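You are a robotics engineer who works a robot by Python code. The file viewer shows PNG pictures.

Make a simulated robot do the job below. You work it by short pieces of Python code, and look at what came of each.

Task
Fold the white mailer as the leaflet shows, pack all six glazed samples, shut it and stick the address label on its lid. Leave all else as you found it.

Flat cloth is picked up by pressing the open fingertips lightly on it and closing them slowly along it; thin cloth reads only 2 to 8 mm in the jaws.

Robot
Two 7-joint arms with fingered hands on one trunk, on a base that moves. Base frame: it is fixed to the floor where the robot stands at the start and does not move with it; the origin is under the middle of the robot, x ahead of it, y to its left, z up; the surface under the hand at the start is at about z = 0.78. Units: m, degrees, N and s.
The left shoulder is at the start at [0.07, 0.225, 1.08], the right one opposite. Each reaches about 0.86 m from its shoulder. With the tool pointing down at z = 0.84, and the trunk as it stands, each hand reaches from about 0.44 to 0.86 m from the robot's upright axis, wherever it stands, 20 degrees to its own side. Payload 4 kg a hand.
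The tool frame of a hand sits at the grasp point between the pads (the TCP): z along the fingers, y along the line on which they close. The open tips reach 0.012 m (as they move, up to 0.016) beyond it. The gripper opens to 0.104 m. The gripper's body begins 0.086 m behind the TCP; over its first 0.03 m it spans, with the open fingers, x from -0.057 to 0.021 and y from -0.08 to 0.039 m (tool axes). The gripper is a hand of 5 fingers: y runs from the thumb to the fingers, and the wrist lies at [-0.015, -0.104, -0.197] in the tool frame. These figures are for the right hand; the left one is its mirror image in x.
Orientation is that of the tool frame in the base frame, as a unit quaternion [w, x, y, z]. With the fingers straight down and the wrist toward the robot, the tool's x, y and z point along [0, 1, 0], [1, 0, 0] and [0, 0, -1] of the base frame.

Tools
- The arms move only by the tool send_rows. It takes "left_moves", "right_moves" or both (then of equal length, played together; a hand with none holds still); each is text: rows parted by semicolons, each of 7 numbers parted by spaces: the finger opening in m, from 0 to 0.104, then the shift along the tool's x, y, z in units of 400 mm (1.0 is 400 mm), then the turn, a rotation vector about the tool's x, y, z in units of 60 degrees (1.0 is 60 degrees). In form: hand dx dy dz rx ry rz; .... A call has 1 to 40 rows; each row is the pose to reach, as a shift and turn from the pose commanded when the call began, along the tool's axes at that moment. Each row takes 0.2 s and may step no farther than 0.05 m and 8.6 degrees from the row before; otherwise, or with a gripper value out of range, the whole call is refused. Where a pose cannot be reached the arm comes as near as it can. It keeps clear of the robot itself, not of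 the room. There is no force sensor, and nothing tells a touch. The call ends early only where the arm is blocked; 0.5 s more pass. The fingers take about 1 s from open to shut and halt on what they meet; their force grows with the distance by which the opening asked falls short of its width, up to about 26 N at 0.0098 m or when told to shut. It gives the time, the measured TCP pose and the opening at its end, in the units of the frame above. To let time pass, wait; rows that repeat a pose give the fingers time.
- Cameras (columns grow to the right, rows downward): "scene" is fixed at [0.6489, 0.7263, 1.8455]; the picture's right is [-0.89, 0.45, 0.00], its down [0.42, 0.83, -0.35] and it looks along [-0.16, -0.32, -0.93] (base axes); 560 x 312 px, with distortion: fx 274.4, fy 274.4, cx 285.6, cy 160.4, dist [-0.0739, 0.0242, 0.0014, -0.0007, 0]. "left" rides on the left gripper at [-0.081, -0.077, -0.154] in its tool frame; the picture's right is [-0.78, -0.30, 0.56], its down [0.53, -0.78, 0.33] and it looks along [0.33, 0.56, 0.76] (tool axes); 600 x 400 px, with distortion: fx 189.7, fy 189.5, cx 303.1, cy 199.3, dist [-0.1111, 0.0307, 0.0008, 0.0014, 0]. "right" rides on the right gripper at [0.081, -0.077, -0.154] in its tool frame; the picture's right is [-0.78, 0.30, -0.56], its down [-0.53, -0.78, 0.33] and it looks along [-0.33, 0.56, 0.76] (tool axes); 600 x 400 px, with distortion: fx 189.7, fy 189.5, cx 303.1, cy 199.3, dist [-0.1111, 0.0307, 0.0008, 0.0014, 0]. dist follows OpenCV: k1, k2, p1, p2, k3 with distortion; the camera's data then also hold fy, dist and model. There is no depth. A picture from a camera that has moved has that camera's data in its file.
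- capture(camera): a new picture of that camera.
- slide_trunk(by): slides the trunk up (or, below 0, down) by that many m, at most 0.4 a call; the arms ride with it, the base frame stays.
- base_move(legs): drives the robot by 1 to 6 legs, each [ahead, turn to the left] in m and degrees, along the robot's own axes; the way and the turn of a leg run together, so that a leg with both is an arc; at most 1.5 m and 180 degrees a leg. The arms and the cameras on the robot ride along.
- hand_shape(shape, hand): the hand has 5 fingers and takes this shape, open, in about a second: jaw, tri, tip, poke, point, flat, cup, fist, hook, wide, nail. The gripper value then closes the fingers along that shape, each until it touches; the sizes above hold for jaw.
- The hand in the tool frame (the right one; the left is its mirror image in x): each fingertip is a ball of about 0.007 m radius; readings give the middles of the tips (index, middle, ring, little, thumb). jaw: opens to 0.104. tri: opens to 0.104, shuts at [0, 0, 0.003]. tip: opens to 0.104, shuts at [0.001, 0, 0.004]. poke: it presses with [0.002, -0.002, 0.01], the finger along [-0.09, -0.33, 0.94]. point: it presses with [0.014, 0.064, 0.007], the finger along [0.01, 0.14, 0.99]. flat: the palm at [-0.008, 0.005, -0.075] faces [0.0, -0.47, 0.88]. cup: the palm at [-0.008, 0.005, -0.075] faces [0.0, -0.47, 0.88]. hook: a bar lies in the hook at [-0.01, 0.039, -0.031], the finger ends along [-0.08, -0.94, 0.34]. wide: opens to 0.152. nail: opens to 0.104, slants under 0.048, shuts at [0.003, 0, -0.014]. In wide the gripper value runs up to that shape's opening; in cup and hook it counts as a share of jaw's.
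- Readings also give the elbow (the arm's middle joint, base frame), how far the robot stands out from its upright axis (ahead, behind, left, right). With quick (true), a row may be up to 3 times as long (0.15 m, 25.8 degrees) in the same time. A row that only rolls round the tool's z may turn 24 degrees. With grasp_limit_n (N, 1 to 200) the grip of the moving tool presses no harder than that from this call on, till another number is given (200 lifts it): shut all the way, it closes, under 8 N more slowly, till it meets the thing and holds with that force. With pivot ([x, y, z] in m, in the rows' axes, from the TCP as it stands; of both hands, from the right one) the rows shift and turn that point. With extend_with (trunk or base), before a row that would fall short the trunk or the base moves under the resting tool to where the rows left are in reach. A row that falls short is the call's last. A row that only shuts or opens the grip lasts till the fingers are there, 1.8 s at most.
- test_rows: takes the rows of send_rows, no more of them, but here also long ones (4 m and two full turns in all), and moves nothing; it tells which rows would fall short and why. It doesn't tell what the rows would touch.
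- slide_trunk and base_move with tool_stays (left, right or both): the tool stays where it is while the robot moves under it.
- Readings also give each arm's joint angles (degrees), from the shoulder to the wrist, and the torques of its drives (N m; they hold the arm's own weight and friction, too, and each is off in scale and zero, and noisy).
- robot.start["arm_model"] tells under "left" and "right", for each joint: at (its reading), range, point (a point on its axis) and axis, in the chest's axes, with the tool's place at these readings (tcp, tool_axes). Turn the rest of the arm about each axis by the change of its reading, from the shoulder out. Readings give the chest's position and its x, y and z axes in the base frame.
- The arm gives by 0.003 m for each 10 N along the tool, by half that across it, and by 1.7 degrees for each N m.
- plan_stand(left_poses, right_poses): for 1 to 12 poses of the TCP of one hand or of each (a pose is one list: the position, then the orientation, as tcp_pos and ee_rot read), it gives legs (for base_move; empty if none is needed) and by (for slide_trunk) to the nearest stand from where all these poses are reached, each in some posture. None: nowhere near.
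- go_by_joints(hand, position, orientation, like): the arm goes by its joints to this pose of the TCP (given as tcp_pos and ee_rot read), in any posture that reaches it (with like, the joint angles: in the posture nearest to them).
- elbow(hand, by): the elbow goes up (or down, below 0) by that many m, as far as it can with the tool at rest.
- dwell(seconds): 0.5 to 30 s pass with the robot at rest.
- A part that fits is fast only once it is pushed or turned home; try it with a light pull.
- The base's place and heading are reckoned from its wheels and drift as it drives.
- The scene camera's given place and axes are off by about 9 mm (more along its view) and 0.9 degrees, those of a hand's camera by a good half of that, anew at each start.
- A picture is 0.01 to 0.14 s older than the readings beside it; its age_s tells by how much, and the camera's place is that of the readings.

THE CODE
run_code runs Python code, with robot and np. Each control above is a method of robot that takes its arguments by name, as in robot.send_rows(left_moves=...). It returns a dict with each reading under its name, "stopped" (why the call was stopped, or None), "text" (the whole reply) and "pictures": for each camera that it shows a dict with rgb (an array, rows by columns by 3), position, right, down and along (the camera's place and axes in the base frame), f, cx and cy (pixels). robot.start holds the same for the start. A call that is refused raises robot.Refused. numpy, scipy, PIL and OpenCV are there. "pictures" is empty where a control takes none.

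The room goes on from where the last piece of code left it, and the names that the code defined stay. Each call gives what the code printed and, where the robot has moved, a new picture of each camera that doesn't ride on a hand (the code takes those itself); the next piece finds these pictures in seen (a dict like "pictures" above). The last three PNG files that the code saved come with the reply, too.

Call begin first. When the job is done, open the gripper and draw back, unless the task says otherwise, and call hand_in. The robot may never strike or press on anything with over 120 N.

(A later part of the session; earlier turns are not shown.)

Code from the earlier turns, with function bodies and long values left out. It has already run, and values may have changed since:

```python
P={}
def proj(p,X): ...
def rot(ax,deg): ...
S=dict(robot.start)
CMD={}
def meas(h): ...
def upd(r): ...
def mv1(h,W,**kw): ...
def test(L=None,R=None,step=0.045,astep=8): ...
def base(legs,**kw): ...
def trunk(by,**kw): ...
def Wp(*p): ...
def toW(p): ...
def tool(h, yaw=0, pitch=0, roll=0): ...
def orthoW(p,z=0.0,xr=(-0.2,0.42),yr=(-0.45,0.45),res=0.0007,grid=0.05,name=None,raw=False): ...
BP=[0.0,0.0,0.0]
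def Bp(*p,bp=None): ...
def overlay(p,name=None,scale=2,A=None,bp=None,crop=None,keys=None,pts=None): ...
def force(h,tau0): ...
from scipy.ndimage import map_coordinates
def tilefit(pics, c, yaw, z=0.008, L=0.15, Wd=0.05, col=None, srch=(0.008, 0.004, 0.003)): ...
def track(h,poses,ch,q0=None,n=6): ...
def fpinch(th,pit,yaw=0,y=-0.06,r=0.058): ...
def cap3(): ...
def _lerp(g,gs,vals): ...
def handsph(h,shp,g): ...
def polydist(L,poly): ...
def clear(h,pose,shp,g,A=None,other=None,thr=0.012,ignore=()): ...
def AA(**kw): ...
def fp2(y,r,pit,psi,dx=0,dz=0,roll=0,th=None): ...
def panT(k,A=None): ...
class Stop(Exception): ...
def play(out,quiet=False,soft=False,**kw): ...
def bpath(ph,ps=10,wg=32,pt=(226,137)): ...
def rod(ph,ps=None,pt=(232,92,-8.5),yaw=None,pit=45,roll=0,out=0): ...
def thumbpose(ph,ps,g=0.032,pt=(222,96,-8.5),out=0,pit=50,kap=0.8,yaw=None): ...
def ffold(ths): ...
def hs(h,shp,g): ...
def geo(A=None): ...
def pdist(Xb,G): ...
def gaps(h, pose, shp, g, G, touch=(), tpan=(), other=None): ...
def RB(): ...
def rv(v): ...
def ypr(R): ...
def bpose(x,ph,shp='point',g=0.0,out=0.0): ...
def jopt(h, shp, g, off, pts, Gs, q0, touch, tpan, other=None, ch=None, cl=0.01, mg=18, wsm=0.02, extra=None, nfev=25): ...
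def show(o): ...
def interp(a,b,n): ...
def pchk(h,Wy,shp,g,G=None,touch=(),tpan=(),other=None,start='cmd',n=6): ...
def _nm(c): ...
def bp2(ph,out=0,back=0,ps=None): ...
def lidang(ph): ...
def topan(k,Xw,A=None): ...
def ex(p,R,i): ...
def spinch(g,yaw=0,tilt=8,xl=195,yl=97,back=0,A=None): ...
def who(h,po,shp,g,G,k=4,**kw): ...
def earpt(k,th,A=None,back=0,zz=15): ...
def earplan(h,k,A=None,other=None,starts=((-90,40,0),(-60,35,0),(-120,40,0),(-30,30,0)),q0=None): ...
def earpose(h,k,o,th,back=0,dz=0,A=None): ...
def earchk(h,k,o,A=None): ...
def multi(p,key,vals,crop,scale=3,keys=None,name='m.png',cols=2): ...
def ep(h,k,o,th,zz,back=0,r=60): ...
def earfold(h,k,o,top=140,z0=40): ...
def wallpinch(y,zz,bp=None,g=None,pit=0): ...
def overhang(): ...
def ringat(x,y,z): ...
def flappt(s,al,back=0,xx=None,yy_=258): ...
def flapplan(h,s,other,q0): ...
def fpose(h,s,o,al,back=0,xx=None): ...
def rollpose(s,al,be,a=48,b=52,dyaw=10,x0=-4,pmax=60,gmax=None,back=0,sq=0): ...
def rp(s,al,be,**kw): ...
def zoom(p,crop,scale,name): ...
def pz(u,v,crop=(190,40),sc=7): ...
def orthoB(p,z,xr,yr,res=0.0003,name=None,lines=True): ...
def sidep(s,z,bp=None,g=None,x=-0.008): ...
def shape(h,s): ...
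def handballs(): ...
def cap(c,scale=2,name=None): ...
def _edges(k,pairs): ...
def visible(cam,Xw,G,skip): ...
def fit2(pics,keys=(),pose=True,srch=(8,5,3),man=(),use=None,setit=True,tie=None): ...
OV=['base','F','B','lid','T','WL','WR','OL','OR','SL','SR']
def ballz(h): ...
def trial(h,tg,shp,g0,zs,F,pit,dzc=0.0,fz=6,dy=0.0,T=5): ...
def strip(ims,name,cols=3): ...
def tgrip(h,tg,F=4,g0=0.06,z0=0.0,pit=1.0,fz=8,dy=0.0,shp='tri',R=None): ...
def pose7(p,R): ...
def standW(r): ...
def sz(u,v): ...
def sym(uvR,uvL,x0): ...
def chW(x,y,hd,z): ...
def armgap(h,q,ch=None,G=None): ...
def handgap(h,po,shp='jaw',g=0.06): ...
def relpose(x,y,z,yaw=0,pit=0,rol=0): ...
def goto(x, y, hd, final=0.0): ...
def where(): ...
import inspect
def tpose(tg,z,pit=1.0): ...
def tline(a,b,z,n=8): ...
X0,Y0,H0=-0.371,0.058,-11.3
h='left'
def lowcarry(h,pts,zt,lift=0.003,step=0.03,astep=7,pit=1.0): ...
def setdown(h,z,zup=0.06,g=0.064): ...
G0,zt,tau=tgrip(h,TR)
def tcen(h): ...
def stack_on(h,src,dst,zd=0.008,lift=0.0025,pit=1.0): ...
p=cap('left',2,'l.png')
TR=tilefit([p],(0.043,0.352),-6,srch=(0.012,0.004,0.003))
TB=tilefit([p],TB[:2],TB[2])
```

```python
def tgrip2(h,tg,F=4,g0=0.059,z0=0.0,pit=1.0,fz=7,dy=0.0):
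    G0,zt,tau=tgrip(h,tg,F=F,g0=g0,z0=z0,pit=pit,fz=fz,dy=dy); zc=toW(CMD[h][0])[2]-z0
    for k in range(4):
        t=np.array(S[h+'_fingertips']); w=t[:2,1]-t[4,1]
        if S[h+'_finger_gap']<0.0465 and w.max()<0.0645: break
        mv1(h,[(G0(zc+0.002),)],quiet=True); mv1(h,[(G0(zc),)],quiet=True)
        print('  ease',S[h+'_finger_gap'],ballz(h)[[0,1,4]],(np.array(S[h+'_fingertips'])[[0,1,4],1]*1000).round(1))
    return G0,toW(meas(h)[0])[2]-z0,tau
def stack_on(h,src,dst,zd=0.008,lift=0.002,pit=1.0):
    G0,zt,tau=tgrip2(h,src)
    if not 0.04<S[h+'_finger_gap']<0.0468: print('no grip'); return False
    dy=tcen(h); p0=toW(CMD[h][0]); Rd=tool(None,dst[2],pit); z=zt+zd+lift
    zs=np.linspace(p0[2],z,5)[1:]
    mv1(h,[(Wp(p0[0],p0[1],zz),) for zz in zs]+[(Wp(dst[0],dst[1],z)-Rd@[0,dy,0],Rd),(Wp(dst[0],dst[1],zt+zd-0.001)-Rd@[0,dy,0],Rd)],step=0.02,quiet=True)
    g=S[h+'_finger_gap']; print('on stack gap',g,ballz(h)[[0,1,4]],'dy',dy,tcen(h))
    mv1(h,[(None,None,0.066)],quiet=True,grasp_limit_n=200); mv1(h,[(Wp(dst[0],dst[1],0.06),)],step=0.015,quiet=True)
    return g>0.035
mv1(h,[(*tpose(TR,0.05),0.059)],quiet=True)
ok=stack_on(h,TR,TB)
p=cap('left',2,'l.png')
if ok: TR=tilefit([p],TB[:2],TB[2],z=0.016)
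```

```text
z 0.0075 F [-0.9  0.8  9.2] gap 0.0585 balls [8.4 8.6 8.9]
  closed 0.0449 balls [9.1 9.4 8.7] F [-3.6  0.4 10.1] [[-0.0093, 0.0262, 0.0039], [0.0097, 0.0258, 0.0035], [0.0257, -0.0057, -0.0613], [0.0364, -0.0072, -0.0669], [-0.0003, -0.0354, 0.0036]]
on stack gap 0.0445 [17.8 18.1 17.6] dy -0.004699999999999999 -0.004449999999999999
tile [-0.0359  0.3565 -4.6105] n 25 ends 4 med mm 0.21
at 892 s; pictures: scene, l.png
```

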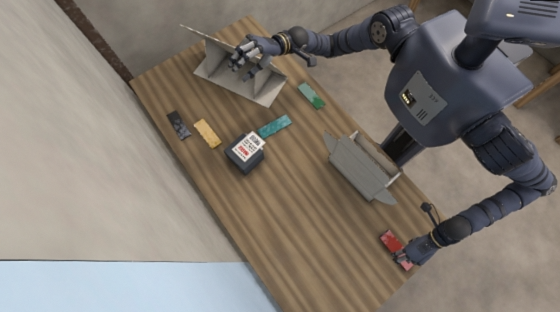

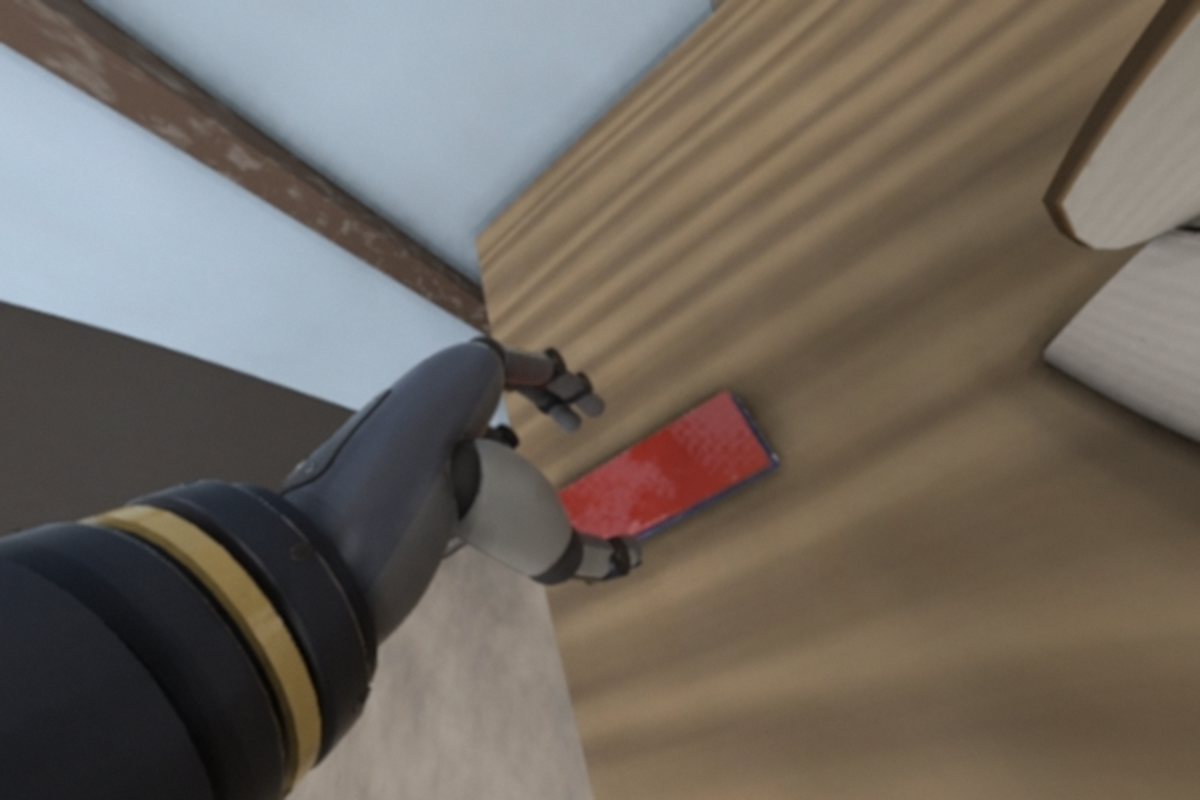

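```python
def sgrip(h,tg,z=0.0162,F=6,g0=0.060,pit=1.0):
    Rg=tool(None,tg[2],pit); G0=lambda z:Wp(tg[0],tg[1],z)
    mv1(h,[(G0(z+0.02),Rg,g0)],step=0.015,quiet=True,grasp_limit_n=200); tau=np.array(S[h+'_joint torques'])
    mv1(h,[(G0(z),)],step=0.005,quiet=True); print('open balls',ballz(h)[[0,1,4]],'F',force(h,tau).round(1))
    mv1(h,[(None,None,0.0),(None,None,0.0)],grasp_limit_n=F,quiet=True); upd(robot.dwell(seconds=0.5))
    print('closed',S[h+'_finger_gap'],ballz(h)[[0,1,4]],'F',force(h,tau).round(1),np.array(S[h+'_fingertips'])[[0,1,4]].tolist())
    return G0,tau
G0,tau=sgrip(h,TR)
ims=[zoom(cap(h,0),(240,170,400,310),4,None)]
mv1(h,[(G0(0.0162+0.005),)],step=0.002,quiet=True); print(S[h+'_finger_gap'],ballz(h)[[0,1,4]],force(h,tau).round(1))
ims.append(zoom(cap(h,0),(240,170,400,310),4,None))
for i in range(8):
    upd(robot.dwell(seconds=2)); print(S[h+'_finger_gap'],ballz(h)[[0,1,4]],np.array(S[h+'_fingertips'])[[0,1,4],1])
ims.append(zoom(cap(h,0),(240,170,400,310),4,None))
strip(ims,'st.png');
```

```text
open balls [14.6 14.2 13.7] F [ 0.1  0.1 -0.2]
closed 0.045 [13.8 14.7 14.1] F [-0.   0.3 -0.3] [[-0.0086, 0.0297, 0.0049], [0.0094, 0.0303, 0.0039], [0.0006, -0.0307, 0.0033]]
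0.0449 [17.7 17.1 16.5] [-0.6  0.6 -0.2]
0.0449 [17.6 17.  16.4] [ 0.0301  0.0303 -0.0307]
0.0449 [17.6 17.  16.4] [ 0.0301  0.0303 -0.0307]
0.0449 [17.6 17.  16.4] [ 0.0301  0.0303 -0.0307]
0.0449 [17.6 17.  16.4] [ 0.0301  0.0303 -0.0307]
0.0444 [17.6 17.  16.4] [ 0.0301  0.0303 -0.0307]
0.0444 [17.6 17.  16.4] [ 0.0301  0.0303 -0.0307]
0.0456 [17.6 17.2 16.4] [ 0.0301  0.0305 -0.0314]
0.0456 [17.6 17.2 16.4] [ 0.0301  0.0305 -0.0314]
at 912 s; pictures: scene, st.png
```

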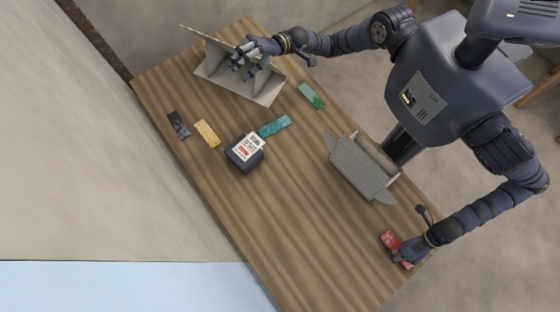

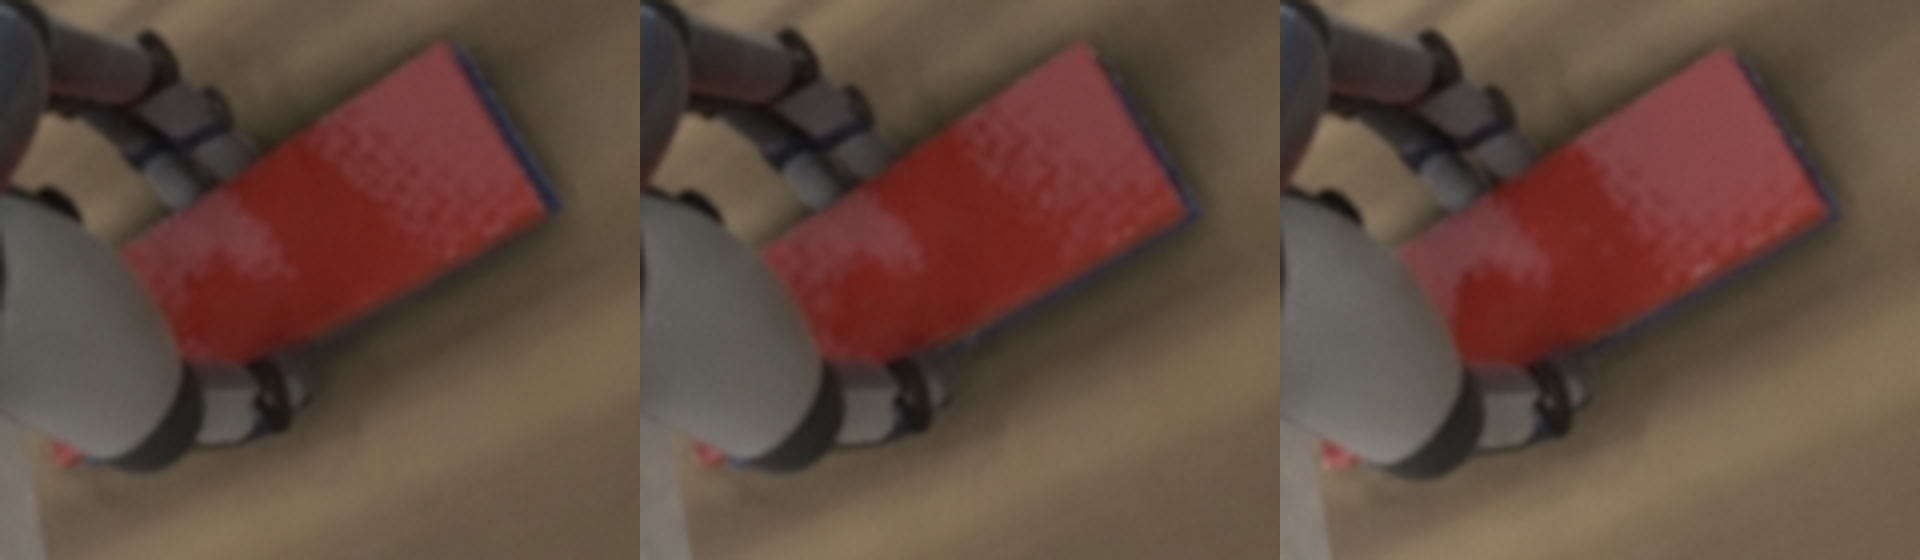

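```python
def tilez(p,h,x0=None):
    # height of the tile's top face in the tool frame, from its two long edges (width known) and the visible end
    ph,Rh=meas(h); im=p['rgb'].astype(float); sx=1 if h=='right' else -1
    x=np.array([0.0,0.0,0.0,0.0,0.0]) if x0 is None else np.array(x0)  # dx, dy, dz, tilt about y, yaw
    def X(x,q): q=np.atleast_2d(q); return ph+(np.c_[q,np.zeros(len(q))]@(rot([0,0,1],x[4])@rot([0,1,0],x[3])).T+x[:3])@Rh.T
    out=[]
    for t in (0.022,0.035,0.05,0.065):
        s=np.arange(-0.008,0.008,0.0002); uv=proj(p,X(x,np.c_[np.full(len(s),sx*t),0.025+s]))
        v=np.stack([map_coordinates(im[:,:,k],[uv[:,1],uv[:,0]],order=1) for k in range(3)],1); ch=v/v.sum(1,keepdims=True); w=np.linalg.norm(ch-[0.42,0.34,0.24],axis=1)
        th=0.5*(w[:10].mean()+w[-10:].mean()); i=np.where(w>th)[0].max(); out.append(s[i]*1000)
    return np.round(out,1)
mv1(h,[(G0(0.018),)],step=0.002,quiet=True); mv1(h,[(None,None,0.062)],quiet=True,grasp_limit_n=200)
G0,tau=sgrip(h,TR,z=0.0142,F=6)
print('seated',tilez(cap(h,0),h))
mv1(h,[(G0(0.0142+0.011),)],step=0.003,quiet=True); print(S[h+'_finger_gap'],ballz(h)[[0,1,4]],force(h,tau).round(1),tilez(cap(h,0),h))
ims=[zoom(P[h],(240,170,400,310),4,None)]
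for i in range(4):
    upd(robot.dwell(seconds=2)); print(6,S[h+'_finger_gap'],ballz(h)[[0,1,4]],tilez(cap(h,0),h))
ims.append(zoom(P[h],(240,170,400,310),4,None))
mv1(h,[(None,None,0.0),(None,None,0.0)],grasp_limit_n=14,quiet=True)
for i in range(5):
    print(14,S[h+'_finger_gap'],ballz(h)[[0,1,4]],tilez(cap(h,0),h)); upd(robot.dwell(seconds=2))
ims.append(zoom(cap(h,0),(240,170,400,310),4,None))
mv1(h,[(G0(0.018),)],step=0.002,quiet=True); print(force(h,tau).round(1))
strip(ims,'st.png');
```

```text
open balls [10.9 11.3 11.3] F [-0.9 -0.8  0.9]
closed 0.0462 [11.3 11.2 10.9] F [ 0.7 -0.4 -1.3] [[-0.0091, 0.0287, 0.0036], [0.0099, 0.0307, 0.0037], [-0.0003, -0.032, 0.0027]]
seated [-1.2 -1.4 -2.2 -2.8]
0.0461 [23.3 22.4 22.9] [ 1.  -0.2 -2.7] [-1.  -1.2 -1.8 -1.2]
6 0.0461 [23.1 22.2 22.7] [-1.2 -1.4 -1.2 -1.4]
6 0.0461 [23.1 22.2 22.7] [-1.2 -1.2 -1.2 -1.6]
6 0.0461 [23.1 22.2 22.7] [-1.2 -1.  -1.4 -1.2]
6 0.0455 [22.4 22.9 22.7] [-1.8 -3.2 -2.8 -3.4]
14 0.0433 [22.4 22.9 22.4] [-1.  -0.6 -1.4 -0.4]
14 0.0437 [22.4 22.9 22.7] [-1.4 -1.  -1.6 -1.6]
14 0.0437 [22.4 22.9 22.7] [-1.6 -1.  -1.6 -1.6]
14 0.0437 [22.4 22.9 22.7] [-1.4 -1.  -1.6 -1.6]
14 0.0437 [22.4 22.9 22.7] [-1.4 -1.  -1.4 -1.6]
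[-1.7 -0.1  0.4]
at 940 s; pictures: scene, st.png
```

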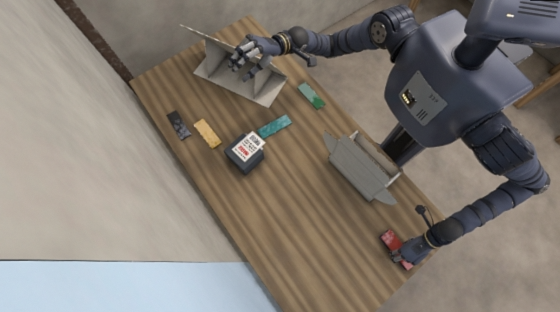

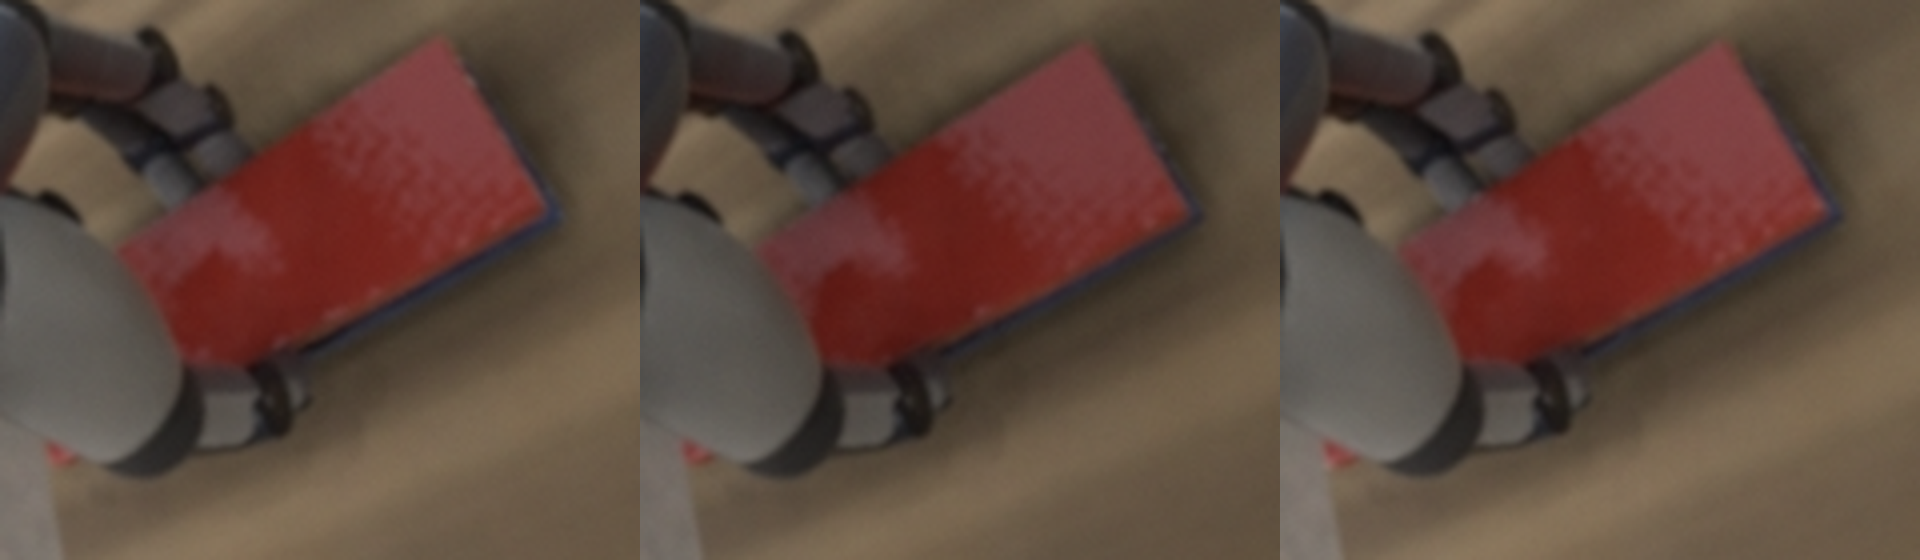

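```python
mv1(h,[(G0(0.0145),)],step=0.002,quiet=True); mv1(h,[(None,None,0.064)],quiet=True,grasp_limit_n=200); mv1(h,[(G0(0.08),)],step=0.015,quiet=True)
TR=tilefit([cap(h,0)],TR[:2],TR[2],z=0.016)
BC=(BP[0],BP[1],BP[2])
def packpath(src,zs=0.014,zh=0.115,zb=0.016): 
    return [tpose(src,zs),tpose(src,zh)]+tline(src,BC,zh,5)[1:]+[tpose(BC,0.06),tpose(BC,zb)]
ED=(-0.035,0.50,-3)
for back in (0.12,0.16,0.2,0.24):
  for cz in (0.44,0.48,0.52):
    x_,y_=X0-back*np.cos(np.radians(H0)),Y0-back*np.sin(np.radians(H0)); ch=chW(x_,y_,H0,cz)
    b=track('left',[tpose(ED,0.008)]+packpath(TR),ch)
    print(back,cz,None if b is None else (b[0][0],round(b[0][1]),b[1][-1].round(),armgap('left',b[1][-1],ch)))
pchk('left',[(*x,) for x in packpath(TR)[1:]],'tri',0.064)
```

```text
tile [-0.0388  0.3574 -3.9721] n 24 ends 6 med mm 0.49
0.12 0.44 (3, 3, array([-12.,  43.,  -5., 141.,  18., -86.,  42.]), {'leaf': 704, 'box': 107, 'low': 147, 'elb': [-0.36, 0.51, 0.2]})
0.12 0.48 (4, 3, array([-13.,  23., -21., 141.,  -8., -90.,  38.]), {'leaf': 626, 'box': 98, 'low': 127, 'elb': [-0.4, 0.42, 0.18]})
0.12 0.52 (9, 8, array([-20.,  -1., -40., 110., -43., -70.,  52.]), {'leaf': 487, 'box': 89, 'low': 155, 'elb': [-0.48, 0.29, 0.21]})
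0.16 0.44 (9, 3, array([  0.,   8., -52., 119., -29., -94.,  58.]), {'leaf': 487, 'box': 73, 'low': 61, 'elb': [-0.4, 0.32, 0.11]})
0.16 0.48 (9, 8, array([ -4.,   7., -49., 113., -31., -85.,  58.]), {'leaf': 487, 'box': 87, 'low': 101, 'elb': [-0.42, 0.32, 0.15]})
0.16 0.52 (9, 13, array([-11.,   2., -42., 107., -37., -74.,  54.]), {'leaf': 487, 'box': 89, 'low': 143, 'elb': [-0.46, 0.3, 0.19]})
0.2 0.44 (9, 3, array([  9.,  10., -54., 114., -21., -95.,  61.]), {'leaf': 487, 'box': 73, 'low': 69, 'elb': [-0.38, 0.33, 0.12]})
0.2 0.48 (9, 13, array([  3.,   7., -49., 108., -26., -85.,  59.]), {'leaf': 487, 'box': 87, 'low': 102, 'elb': [-0.42, 0.32, 0.15]})
0.2 0.52 (9, 19, array([ -3.,   3., -42., 102., -31., -75.,  56.]), {'leaf': 487, 'box': 89, 'low': 140, 'elb': [-0.46, 0.31, 0.19]})
0.24 0.44 (9, 6, array([ 15.,  10., -53., 108., -16., -93.,  62.]), {'leaf': 487, 'box': 76, 'low': 77, 'elb': [-0.39, 0.33, 0.13]})
0.24 0.48 (9, 14, array([  9.,   7., -48., 103., -21., -84.,  59.]), {'leaf': 487, 'box': 88, 'low': 107, 'elb': [-0.43, 0.32, 0.16]})
0.24 0.52 (9, 24, array([  4.,   3., -42.,  96., -26., -75.,  56.]), {'leaf': 487, 'box': 89, 'low': 142, 'elb': [-0.46, 0.31, 0.19]})
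gaps ['cam 69', 't0 43', 'palm -12', 'palm -15', 'i1 -2', 'i1 23', 'itip 3']
at 943 s; pictures: scene
```

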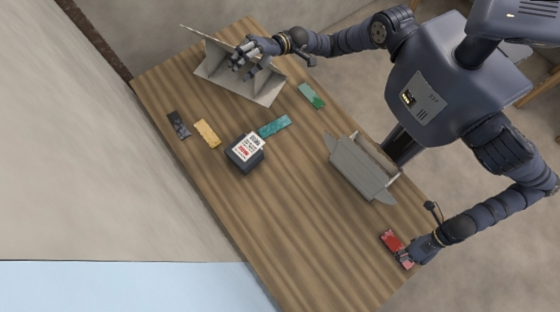

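```python
def packpath(src,zs=0.014,zh=0.115,zb=0.016,via=None):
    BC=(BP[0],BP[1],BP[2]); via=via or (BP[0]-0.012,src[1],BP[2])
    return [tpose(src,zs),tpose(src,0.04),tpose(via,0.04),tpose(via,zh),tpose((BP[0]-0.008,BP[1],BP[2]),zh),tpose(BC,0.06),tpose(BC,zb)]
pchk('left',packpath(TR)[1:],'tri',0.064)
trunk(0.04)
base([[-0.22,0]]); where()
mv1(h,[tpose((-0.12,0.33,-3),0.14)],step=0.03)
p=cap('left',2,'l.png'); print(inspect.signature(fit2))
```

```text
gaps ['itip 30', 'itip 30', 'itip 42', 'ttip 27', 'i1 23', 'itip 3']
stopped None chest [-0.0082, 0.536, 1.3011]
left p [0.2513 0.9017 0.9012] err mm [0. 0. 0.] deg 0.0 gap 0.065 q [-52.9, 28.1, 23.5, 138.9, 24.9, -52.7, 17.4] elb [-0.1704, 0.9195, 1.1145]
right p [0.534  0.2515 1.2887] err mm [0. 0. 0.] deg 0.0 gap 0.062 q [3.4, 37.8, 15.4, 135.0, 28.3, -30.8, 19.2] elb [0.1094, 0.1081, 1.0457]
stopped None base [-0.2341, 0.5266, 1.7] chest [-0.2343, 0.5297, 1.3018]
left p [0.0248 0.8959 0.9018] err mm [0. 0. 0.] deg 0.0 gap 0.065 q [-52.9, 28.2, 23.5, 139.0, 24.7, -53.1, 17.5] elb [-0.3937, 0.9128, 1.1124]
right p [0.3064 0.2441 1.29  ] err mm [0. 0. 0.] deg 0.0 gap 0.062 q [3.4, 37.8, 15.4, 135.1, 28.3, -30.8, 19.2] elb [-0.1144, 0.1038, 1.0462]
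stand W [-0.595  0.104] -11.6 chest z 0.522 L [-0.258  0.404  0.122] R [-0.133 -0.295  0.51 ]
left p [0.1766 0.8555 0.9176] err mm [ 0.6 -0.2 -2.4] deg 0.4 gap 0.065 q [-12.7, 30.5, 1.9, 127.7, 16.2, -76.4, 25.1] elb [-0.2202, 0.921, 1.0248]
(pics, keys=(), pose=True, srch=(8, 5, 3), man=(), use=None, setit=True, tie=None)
at 948 s; pictures: scene, l.png
```

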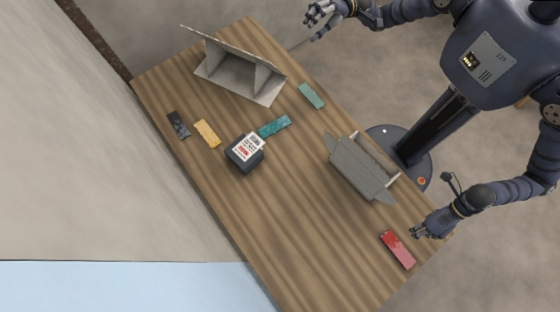

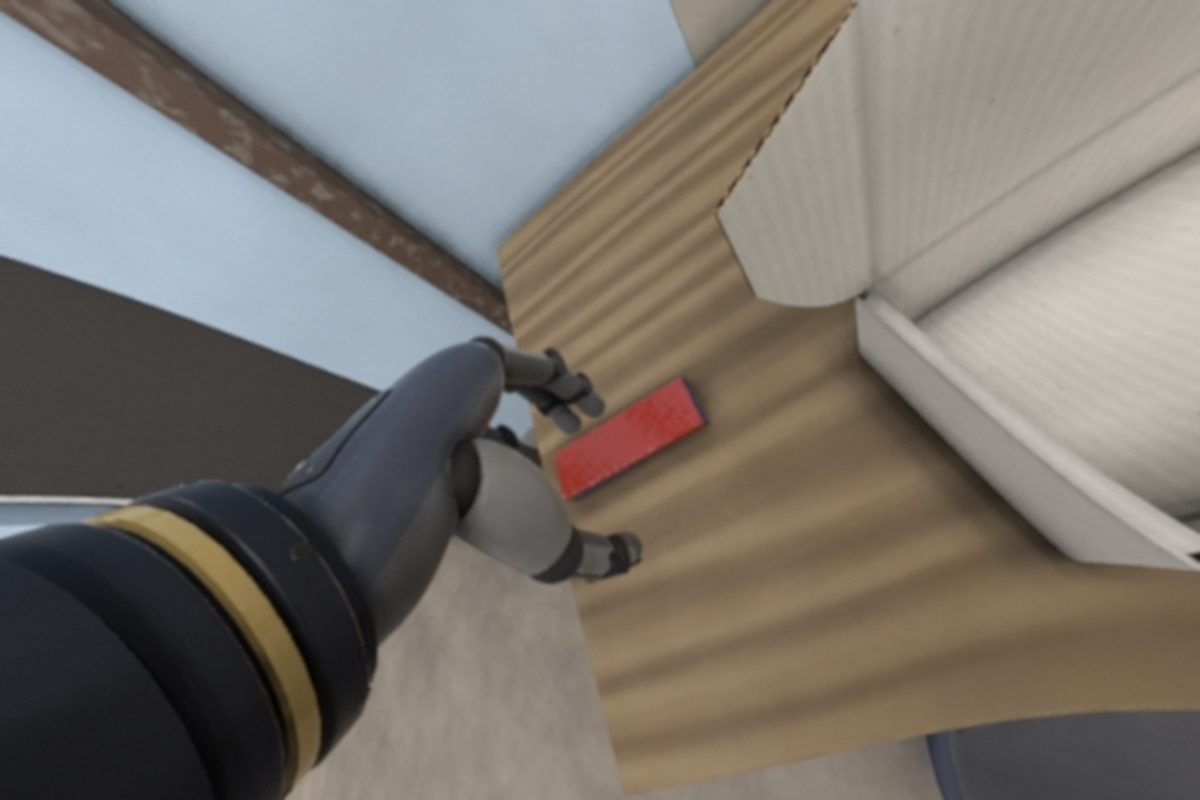

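```python
TR=tilefit([p],TR[:2],TR[2],z=0.016)
pp=packpath(TR); r=test(L=pp[3:])
mv1(h,[(*pp[3],0.05),pp[4]],step=0.03)
p1=cap('left',2,'l.png'); 
fit2([p,p1],keys=(),setit=False)
overlay(p1,'ov.png',2,keys=OV);
```

```text
tile [-0.0406  0.3576 -4.2724] n 32 ends 8 med mm 0.35
13 rows: every row is in reach
left fingertips at the last pose, as now bent (base frame): [[0.237, 0.563, 0.791], [0.233, 0.581, 0.792], [0.184, 0.586, 0.85], [0.18, 0.596, 0.857], [0.158, 0.554, 0.791]]
left p [0.1889 0.5588 0.8948] err mm [ 0.2 -3.1 -0.2] deg 0.2 gap 0.0495 q [7.9, 3.5, -46.9, 112.6, -23.9, -94.3, 53.0] elb [-0.1097, 0.7626, 0.9784]
fit2 [-170.6   41.5   -0.7] {} n 189 med px 0.56
at 952 s; pictures: scene, l.png, ov.png
```

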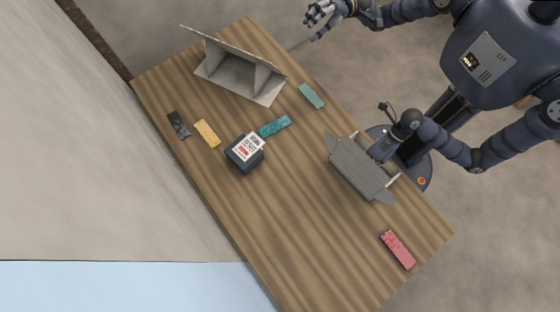

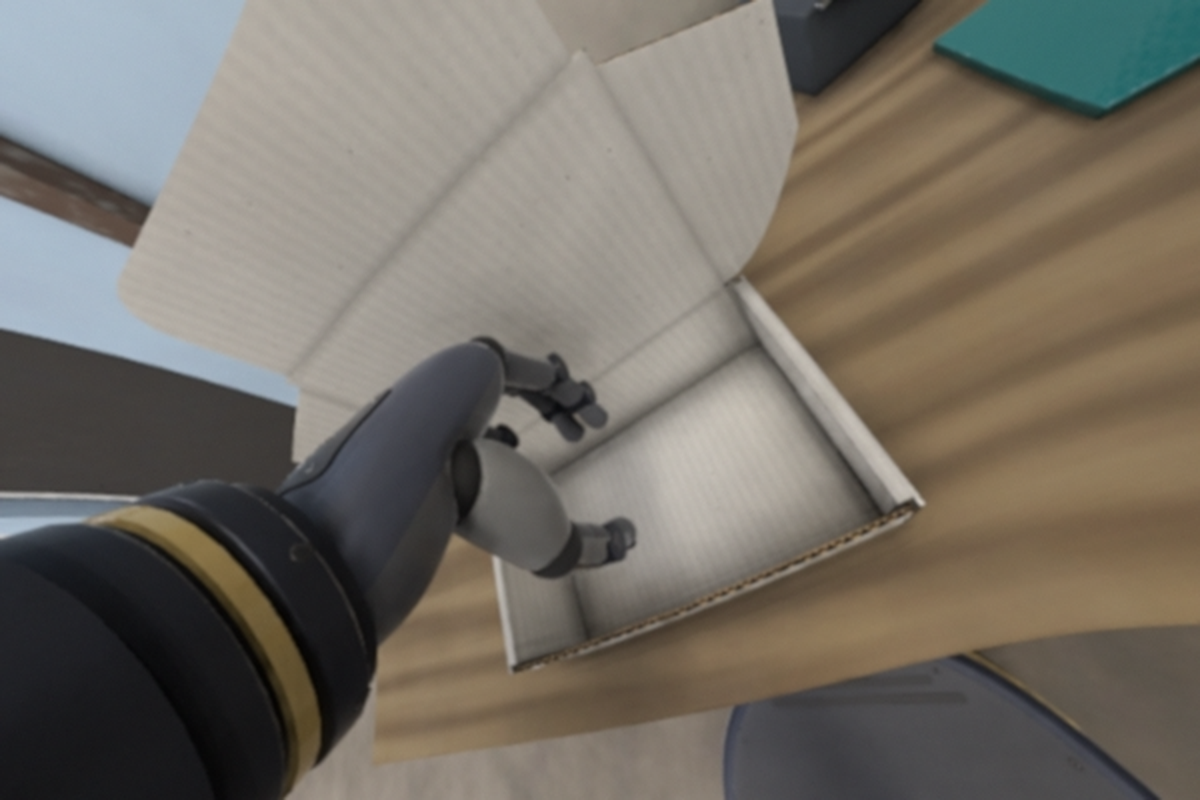

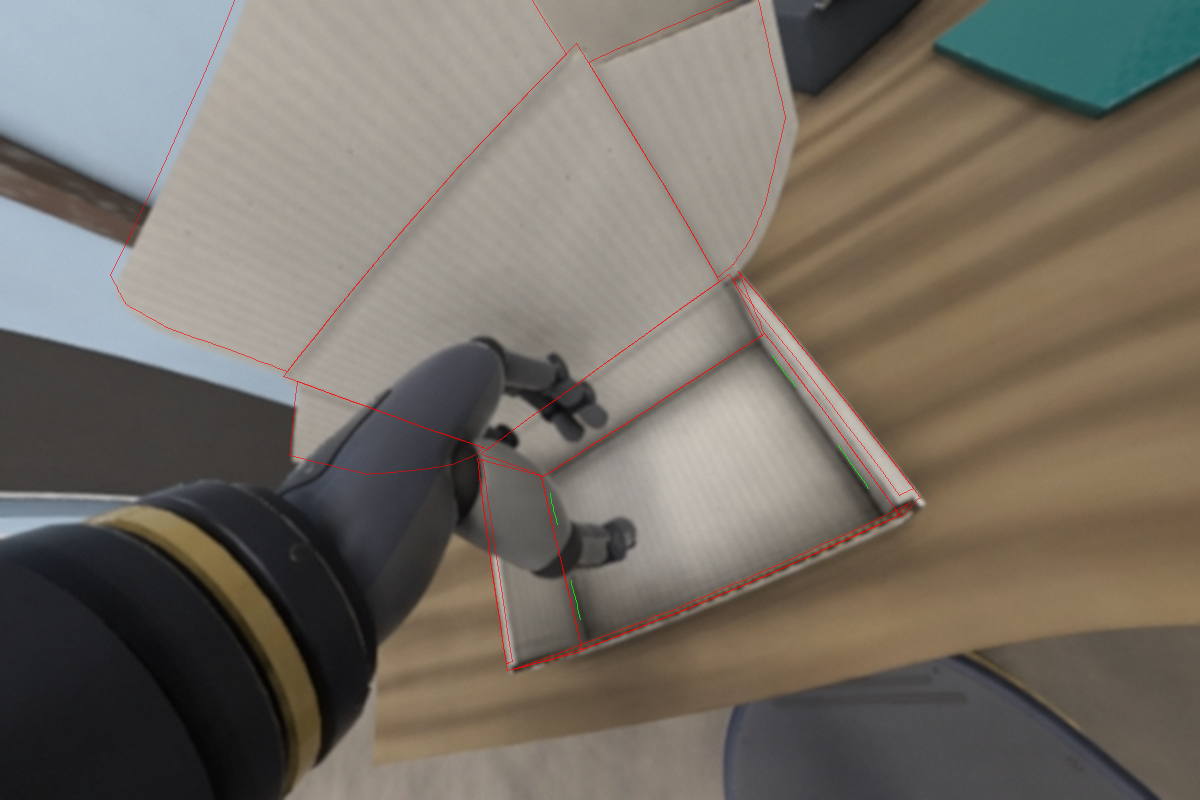

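```python
BP[:]=[-0.170,0.0415,-0.6]
def touch(h,G0,zs,fz,tau):
    for z in zs:
        mv1(h,[(G0(z),)],quiet=True,step=0.004); f=force(h,tau)
        if f[2]>fz: break
    return z,ballz(h)[[0,1,4]],f
def sgrip(h,tg,dz=0.0032,F=6,F2=12,g0=0.060,pit=1.0,lift=0.008):
    Rg=tool(None,tg[2],pit); G0=lambda z:Wp(tg[0],tg[1],z)
    mv1(h,[(G0(0.035),Rg,g0)],step=0.015,quiet=True,grasp_limit_n=200); mv1(h,[(G0(0.018),)],step=0.005,quiet=True); tau=np.array(S[h+'_joint torques'])
    z,b,f=touch(h,G0,(0.014,0.0125,0.011,0.0095,0.008,0.0065,0.005),3,tau); print('touch',z,b,f.round(1)); bt=b.mean()+dz*1000
    z+=dz+0.002
    for k in range(3):
        mv1(h,[(G0(z),)],quiet=True,step=0.003); e=bt-ballz(h)[[0,1,4]].mean()
        if abs(e)<0.6: break
        z+=e/1000
    print('open balls',ballz(h)[[0,1,4]],'F',force(h,tau).round(1))
    mv1(h,[(None,None,0.0),(None,None,0.0)],grasp_limit_n=F,quiet=True); upd(robot.dwell(seconds=0.5))
    print('closed',S[h+'_finger_gap'],ballz(h)[[0,1,4]],np.array(S[h+'_fingertips'])[[0,1,4]].tolist())
    I=zoom(cap(h,0),(200,150,400,310),3,None)
    mv1(h,[(G0(z+lift),)],step=0.003,quiet=True); mv1(h,[(None,None,0.0)],grasp_limit_n=F2,quiet=True)
    print('lifted',S[h+'_finger_gap'],ballz(h)[[0,1,4]],force(h,tau).round(1))
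    strip([I,zoom(cap(h,0),(200,150,400,310),3,None)],'st.png')
    return z
pp=packpath(TR)
mv1(h,[(*pp[3],0.06),tpose((-0.15,TR[1],TR[2]),0.07),tpose(TR,0.06)],step=0.03)
TR=tilefit([cap(h,0)],TR[:2],TR[2],z=0.016)
zg=sgrip(h,TR)
```

```text
left p [0.2469 0.8987 0.8408] err mm [-0.  -2.1  0.8] deg 0.2 gap 0.0585 q [1.0, 46.6, -19.1, 102.6, 22.2, -54.3, 37.0] elb [-0.1558, 0.9948, 1.0715]
tile [-0.0365  0.3574 -6.1756] n 17 ends 7 med mm 0.15
touch 0.011 [8.8 8.  8.6] [-0.7 -0.1  4.6]
open balls [11.9 11.1 11.3] F [ 0.5 -0.3 -0.3]
closed 0.0458 [10.6 12.3 11.6] [[-0.0078, 0.0284, 0.0047], [0.0088, 0.0288, 0.003], [-0.0004, -0.0328, 0.0029]]
lifted 0.0445 [20.6 20.4 20.3] [-0.8 -0.4 -0.3]
at 964 s; pictures: scene, st.png
```

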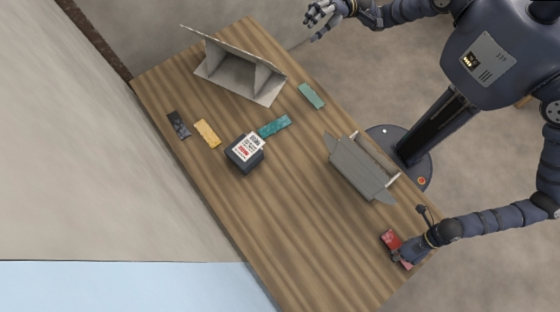

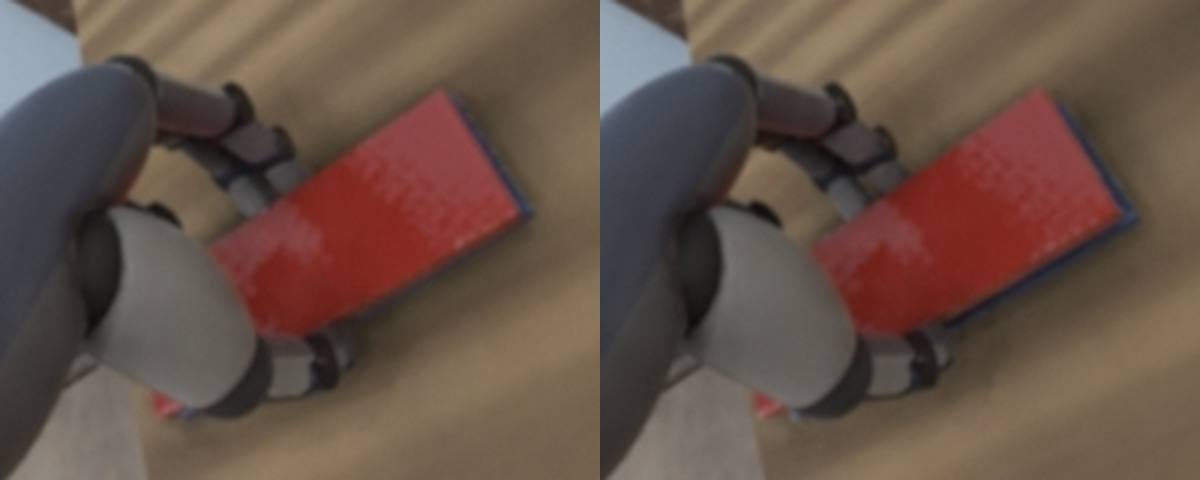

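```python
def putin(h,via,ztop,off=0.0,zh=0.108,pit=1.0,gop=0.06):
    # ztop: height of what the tile is laid on; off: where the TCP is along the box's y
    BC=toW(Bp(0,off,0)); BC=(BC[0],BC[1],BP[2]); BH=(BC[0]-0.008,BC[1],BP[2])
    p0=toW(CMD[h][0]); mv1(h,[(Wp(p0[0],p0[1],0.03),),tpose(via,0.03)],step=0.02,quiet=True); g=S[h+'_finger_gap']; print('at via',g); I0=zoom(cap(h,0),(200,150,400,310),3,None)
    if g<0.041: print('grip weak'); return False
    mv1(h,[tpose(via,zh),tpose(BH,zh),tpose(BC,max(0.06,ztop+0.03)),tpose(BC,ztop+0.016)],step=0.02,quiet=True); print('in box',S[h+'_finger_gap'],ballz(h)[[0,1,4]])
    tau=np.array(S[h+'_joint torques']); I1=zoom(cap(h,0),(200,150,400,310),3,None)
    z,b,f=touch(h,lambda z:Wp(BC[0],BC[1],ztop+z),(0.013,0.011,0.009,0.007,0.005,0.003),2.5,tau); print('down',z,b,f.round(1),S[h+'_finger_gap'])
    mv1(h,[(None,None,gop)],quiet=True,grasp_limit_n=200); mv1(h,[tpose(BC,ztop+0.04),tpose(BH,zh)],step=0.015,quiet=True)
    strip([I0,I1],'st.png'); cap(h,2,'l.png'); return True
putin(h,(BP[0]-0.012,0.29,BP[2]),0.003)
```

```text
at via 0.0433
in box 0.0433 [15.3 15.1 14.7]
down 0.011 [12.2 12.  11.6] [0.4 0.8 3.4] 0.0432
at 976 s; pictures: scene, st.png, l.png
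```

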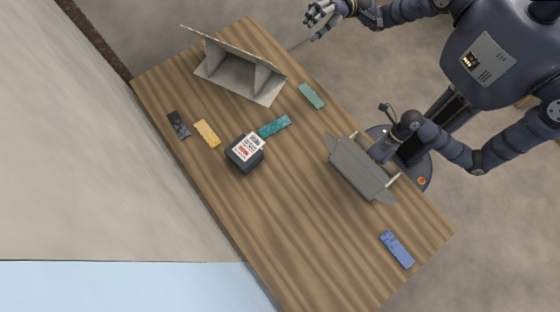

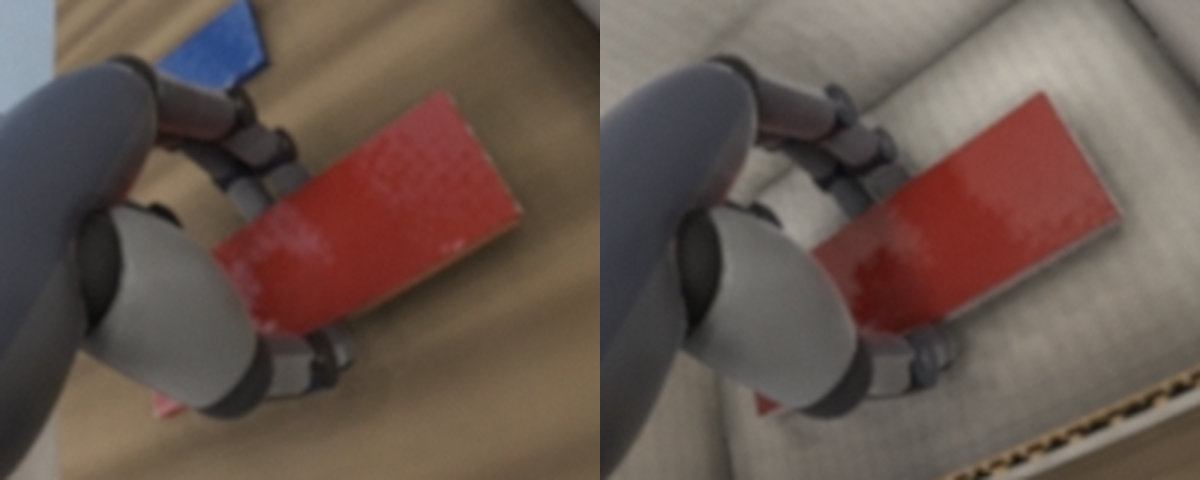

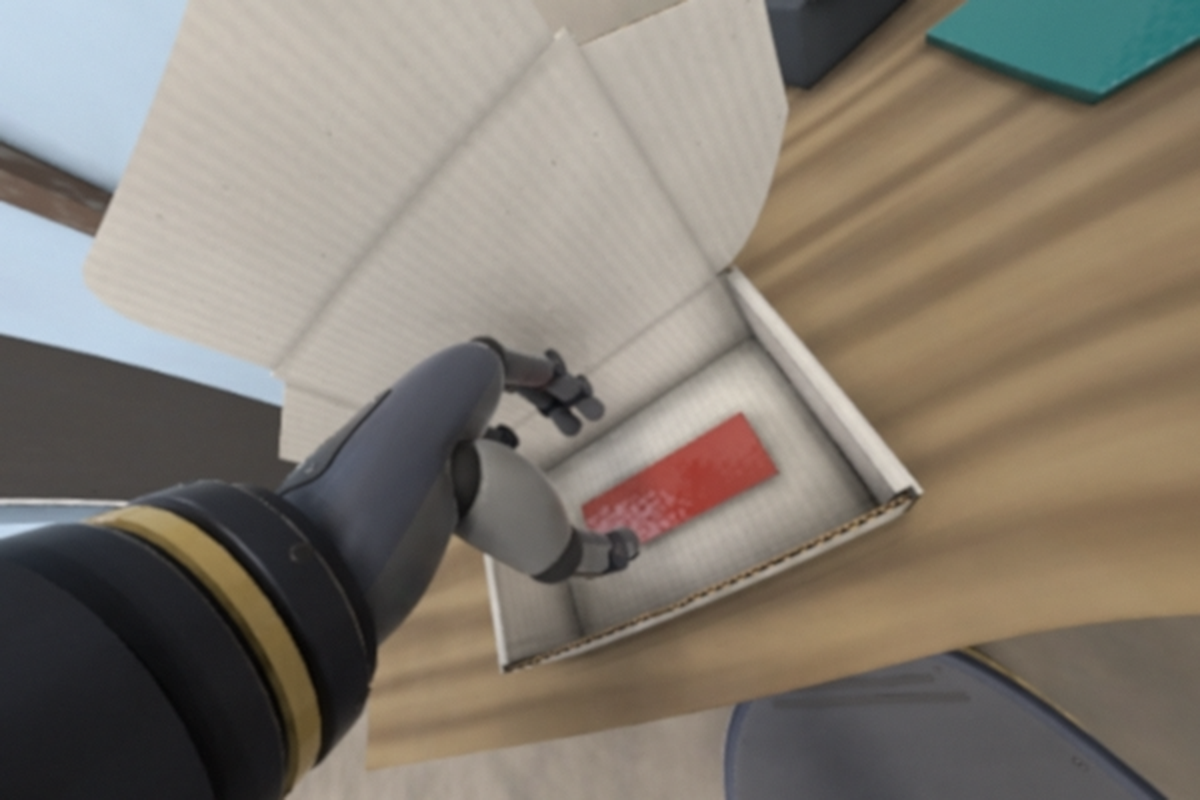

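```python
mv1(h,[tpose((BP[0]-0.012,0.30,BP[2]),0.108),tpose((-0.14,0.36,-3),0.07),tpose((-0.036,0.357,-4),0.06)],step=0.03)
p=cap(h,0); TB=tilefit([p],(-0.036,0.357),-5)
mv1(h,[tpose((-0.07,0.50,-3),0.07)],step=0.03)
p2=cap(h,2,'l.png'); TB2=tilefit([p2],TB[:2],TB[2])
orthoW(p2,0.0,(-0.2,0.06),(0.26,0.52),res=0.0004,grid=0.02,name='o.png');
def edgefit(p,xs,y0=0.46):
    im=p['rgb'].astype(float); o=[]
    for x_ in xs:
        t=np.arange(y0-0.015,y0+0.015,0.0002); uv=proj(p,Wp(np.c_[np.full(len(t),x_),t,np.zeros(len(t))]))
        v=np.stack([map_coordinates(im[:,:,k],[uv[:,1],uv[:,0]],order=1) for k in range(3)],1); w=(v[:,0]-v[:,2])/v.sum(1)
        th=0.5*(w[:15].mean()+w[-15:].mean()); i=np.where(w>th)[0].max(); o.append((x_,round(t[i],4),round(w[:15].mean()-w[-15:].mean(),2)))
    return o
print(edgefit(p2,np.arange(-0.2,0.07,0.02))); print(edgefit(p,np.arange(-0.2,0.07,0.02)))
```

```text
left p [0.2529 0.899  0.8398] err mm [ 1.4 -2.3 -0.2] deg 0.2 gap 0.0592 q [3.1, 47.9, -21.9, 101.6, 22.2, -53.3, 39.2] elb [-0.1459, 0.9988, 1.0774]
tile [-0.0387  0.3569 -4.4073] n 7 ends 1 med mm 0.03
left p [0.1854 1.0315 0.8497] err mm [-0.2 -1.1 -0.3] deg 0.3 gap 0.0592 q [-18.8, 69.6, -10.4, 98.6, 38.5, -31.4, 39.0] elb [-0.198, 1.0622, 1.1844]
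tile [-0.0378  0.3583 -3.9388] n 8 ends 1 med mm 0.01
[(np.float64(-0.2), np.float64(0.472), np.float64(0.06)), (np.float64(-0.18000000000000002), np.float64(0.471), np.float64(0.08)), (np.float64(-0.16000000000000003), np.float64(0.4696), np.float64(0.08)), (np.float64(-0.14000000000000004), np.float64(0.4684), np.float64(0.08)), (np.float64(-0.12000000000000005), np.float64(0.4672), np.float64(0.08)), (np.float64(-0.10000000000000006), np.float64(0.4668), np.float64(0.09)), (np.float64(-0.08000000000000007), np.float64(0.4656), np.float64(0.08)), (np.float64(-0.06000000000000008), np.float64(0.464), np.float64(0.07)), (np.float64(-0.04000000000000009), np.float64(0.4632), np.float64(0.08)), (np.float64(-0.0200000000000001), np.float64(0.4624), np.float64(0.09)), (np.float64(-1.1102230246251565e-16), np.float64(0.461), np.float64(0.11)), (np.float64(0.01999999999999988), np.float64(0.461), np.float64(0.11)), (np.float64(0.03999999999999987), np.float64(0.462), np.float64(0.17)), (np.float64(0.05999999999999989), np.float64(0.4662), np.float64(0.19))]
code190:10: RuntimeWarning: invalid value encountered in divide
  v=np.stack([map_coordinates(im[:,:,k],[uv[:,1],uv[:,0]],order=1) for k in range(3)],1); w=(v[:,0]-v[:,2])/v.sum(1)
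Traceback (most recent call last):
  File "code190", line 13, in <module>
    print(edgefit(p2,np.arange(-0.2,0.07,0.02))); print(edgefit(p,np.arange(-0.2,0.07,0.02)))
                                                        ~~~~~~~^^^^^^^^^^^^^^^^^^^^^^^^^^^^^
  File "code190", line 11, in edgefit
    th=0.5*(w[:15].mean()+w[-15:].mean()); i=np.where(w>th)[0].max(); o.append((x_,round(t[i],4),round(w[:15].mean()-w[-15:].mean(),2)))
                                             ~~~~~~~~~~~~~~~~~~~~~^^
ValueError: zero-size array to reduction operation maximum which has no identity
at 982 s; pictures: scene, l.png, o.png
```

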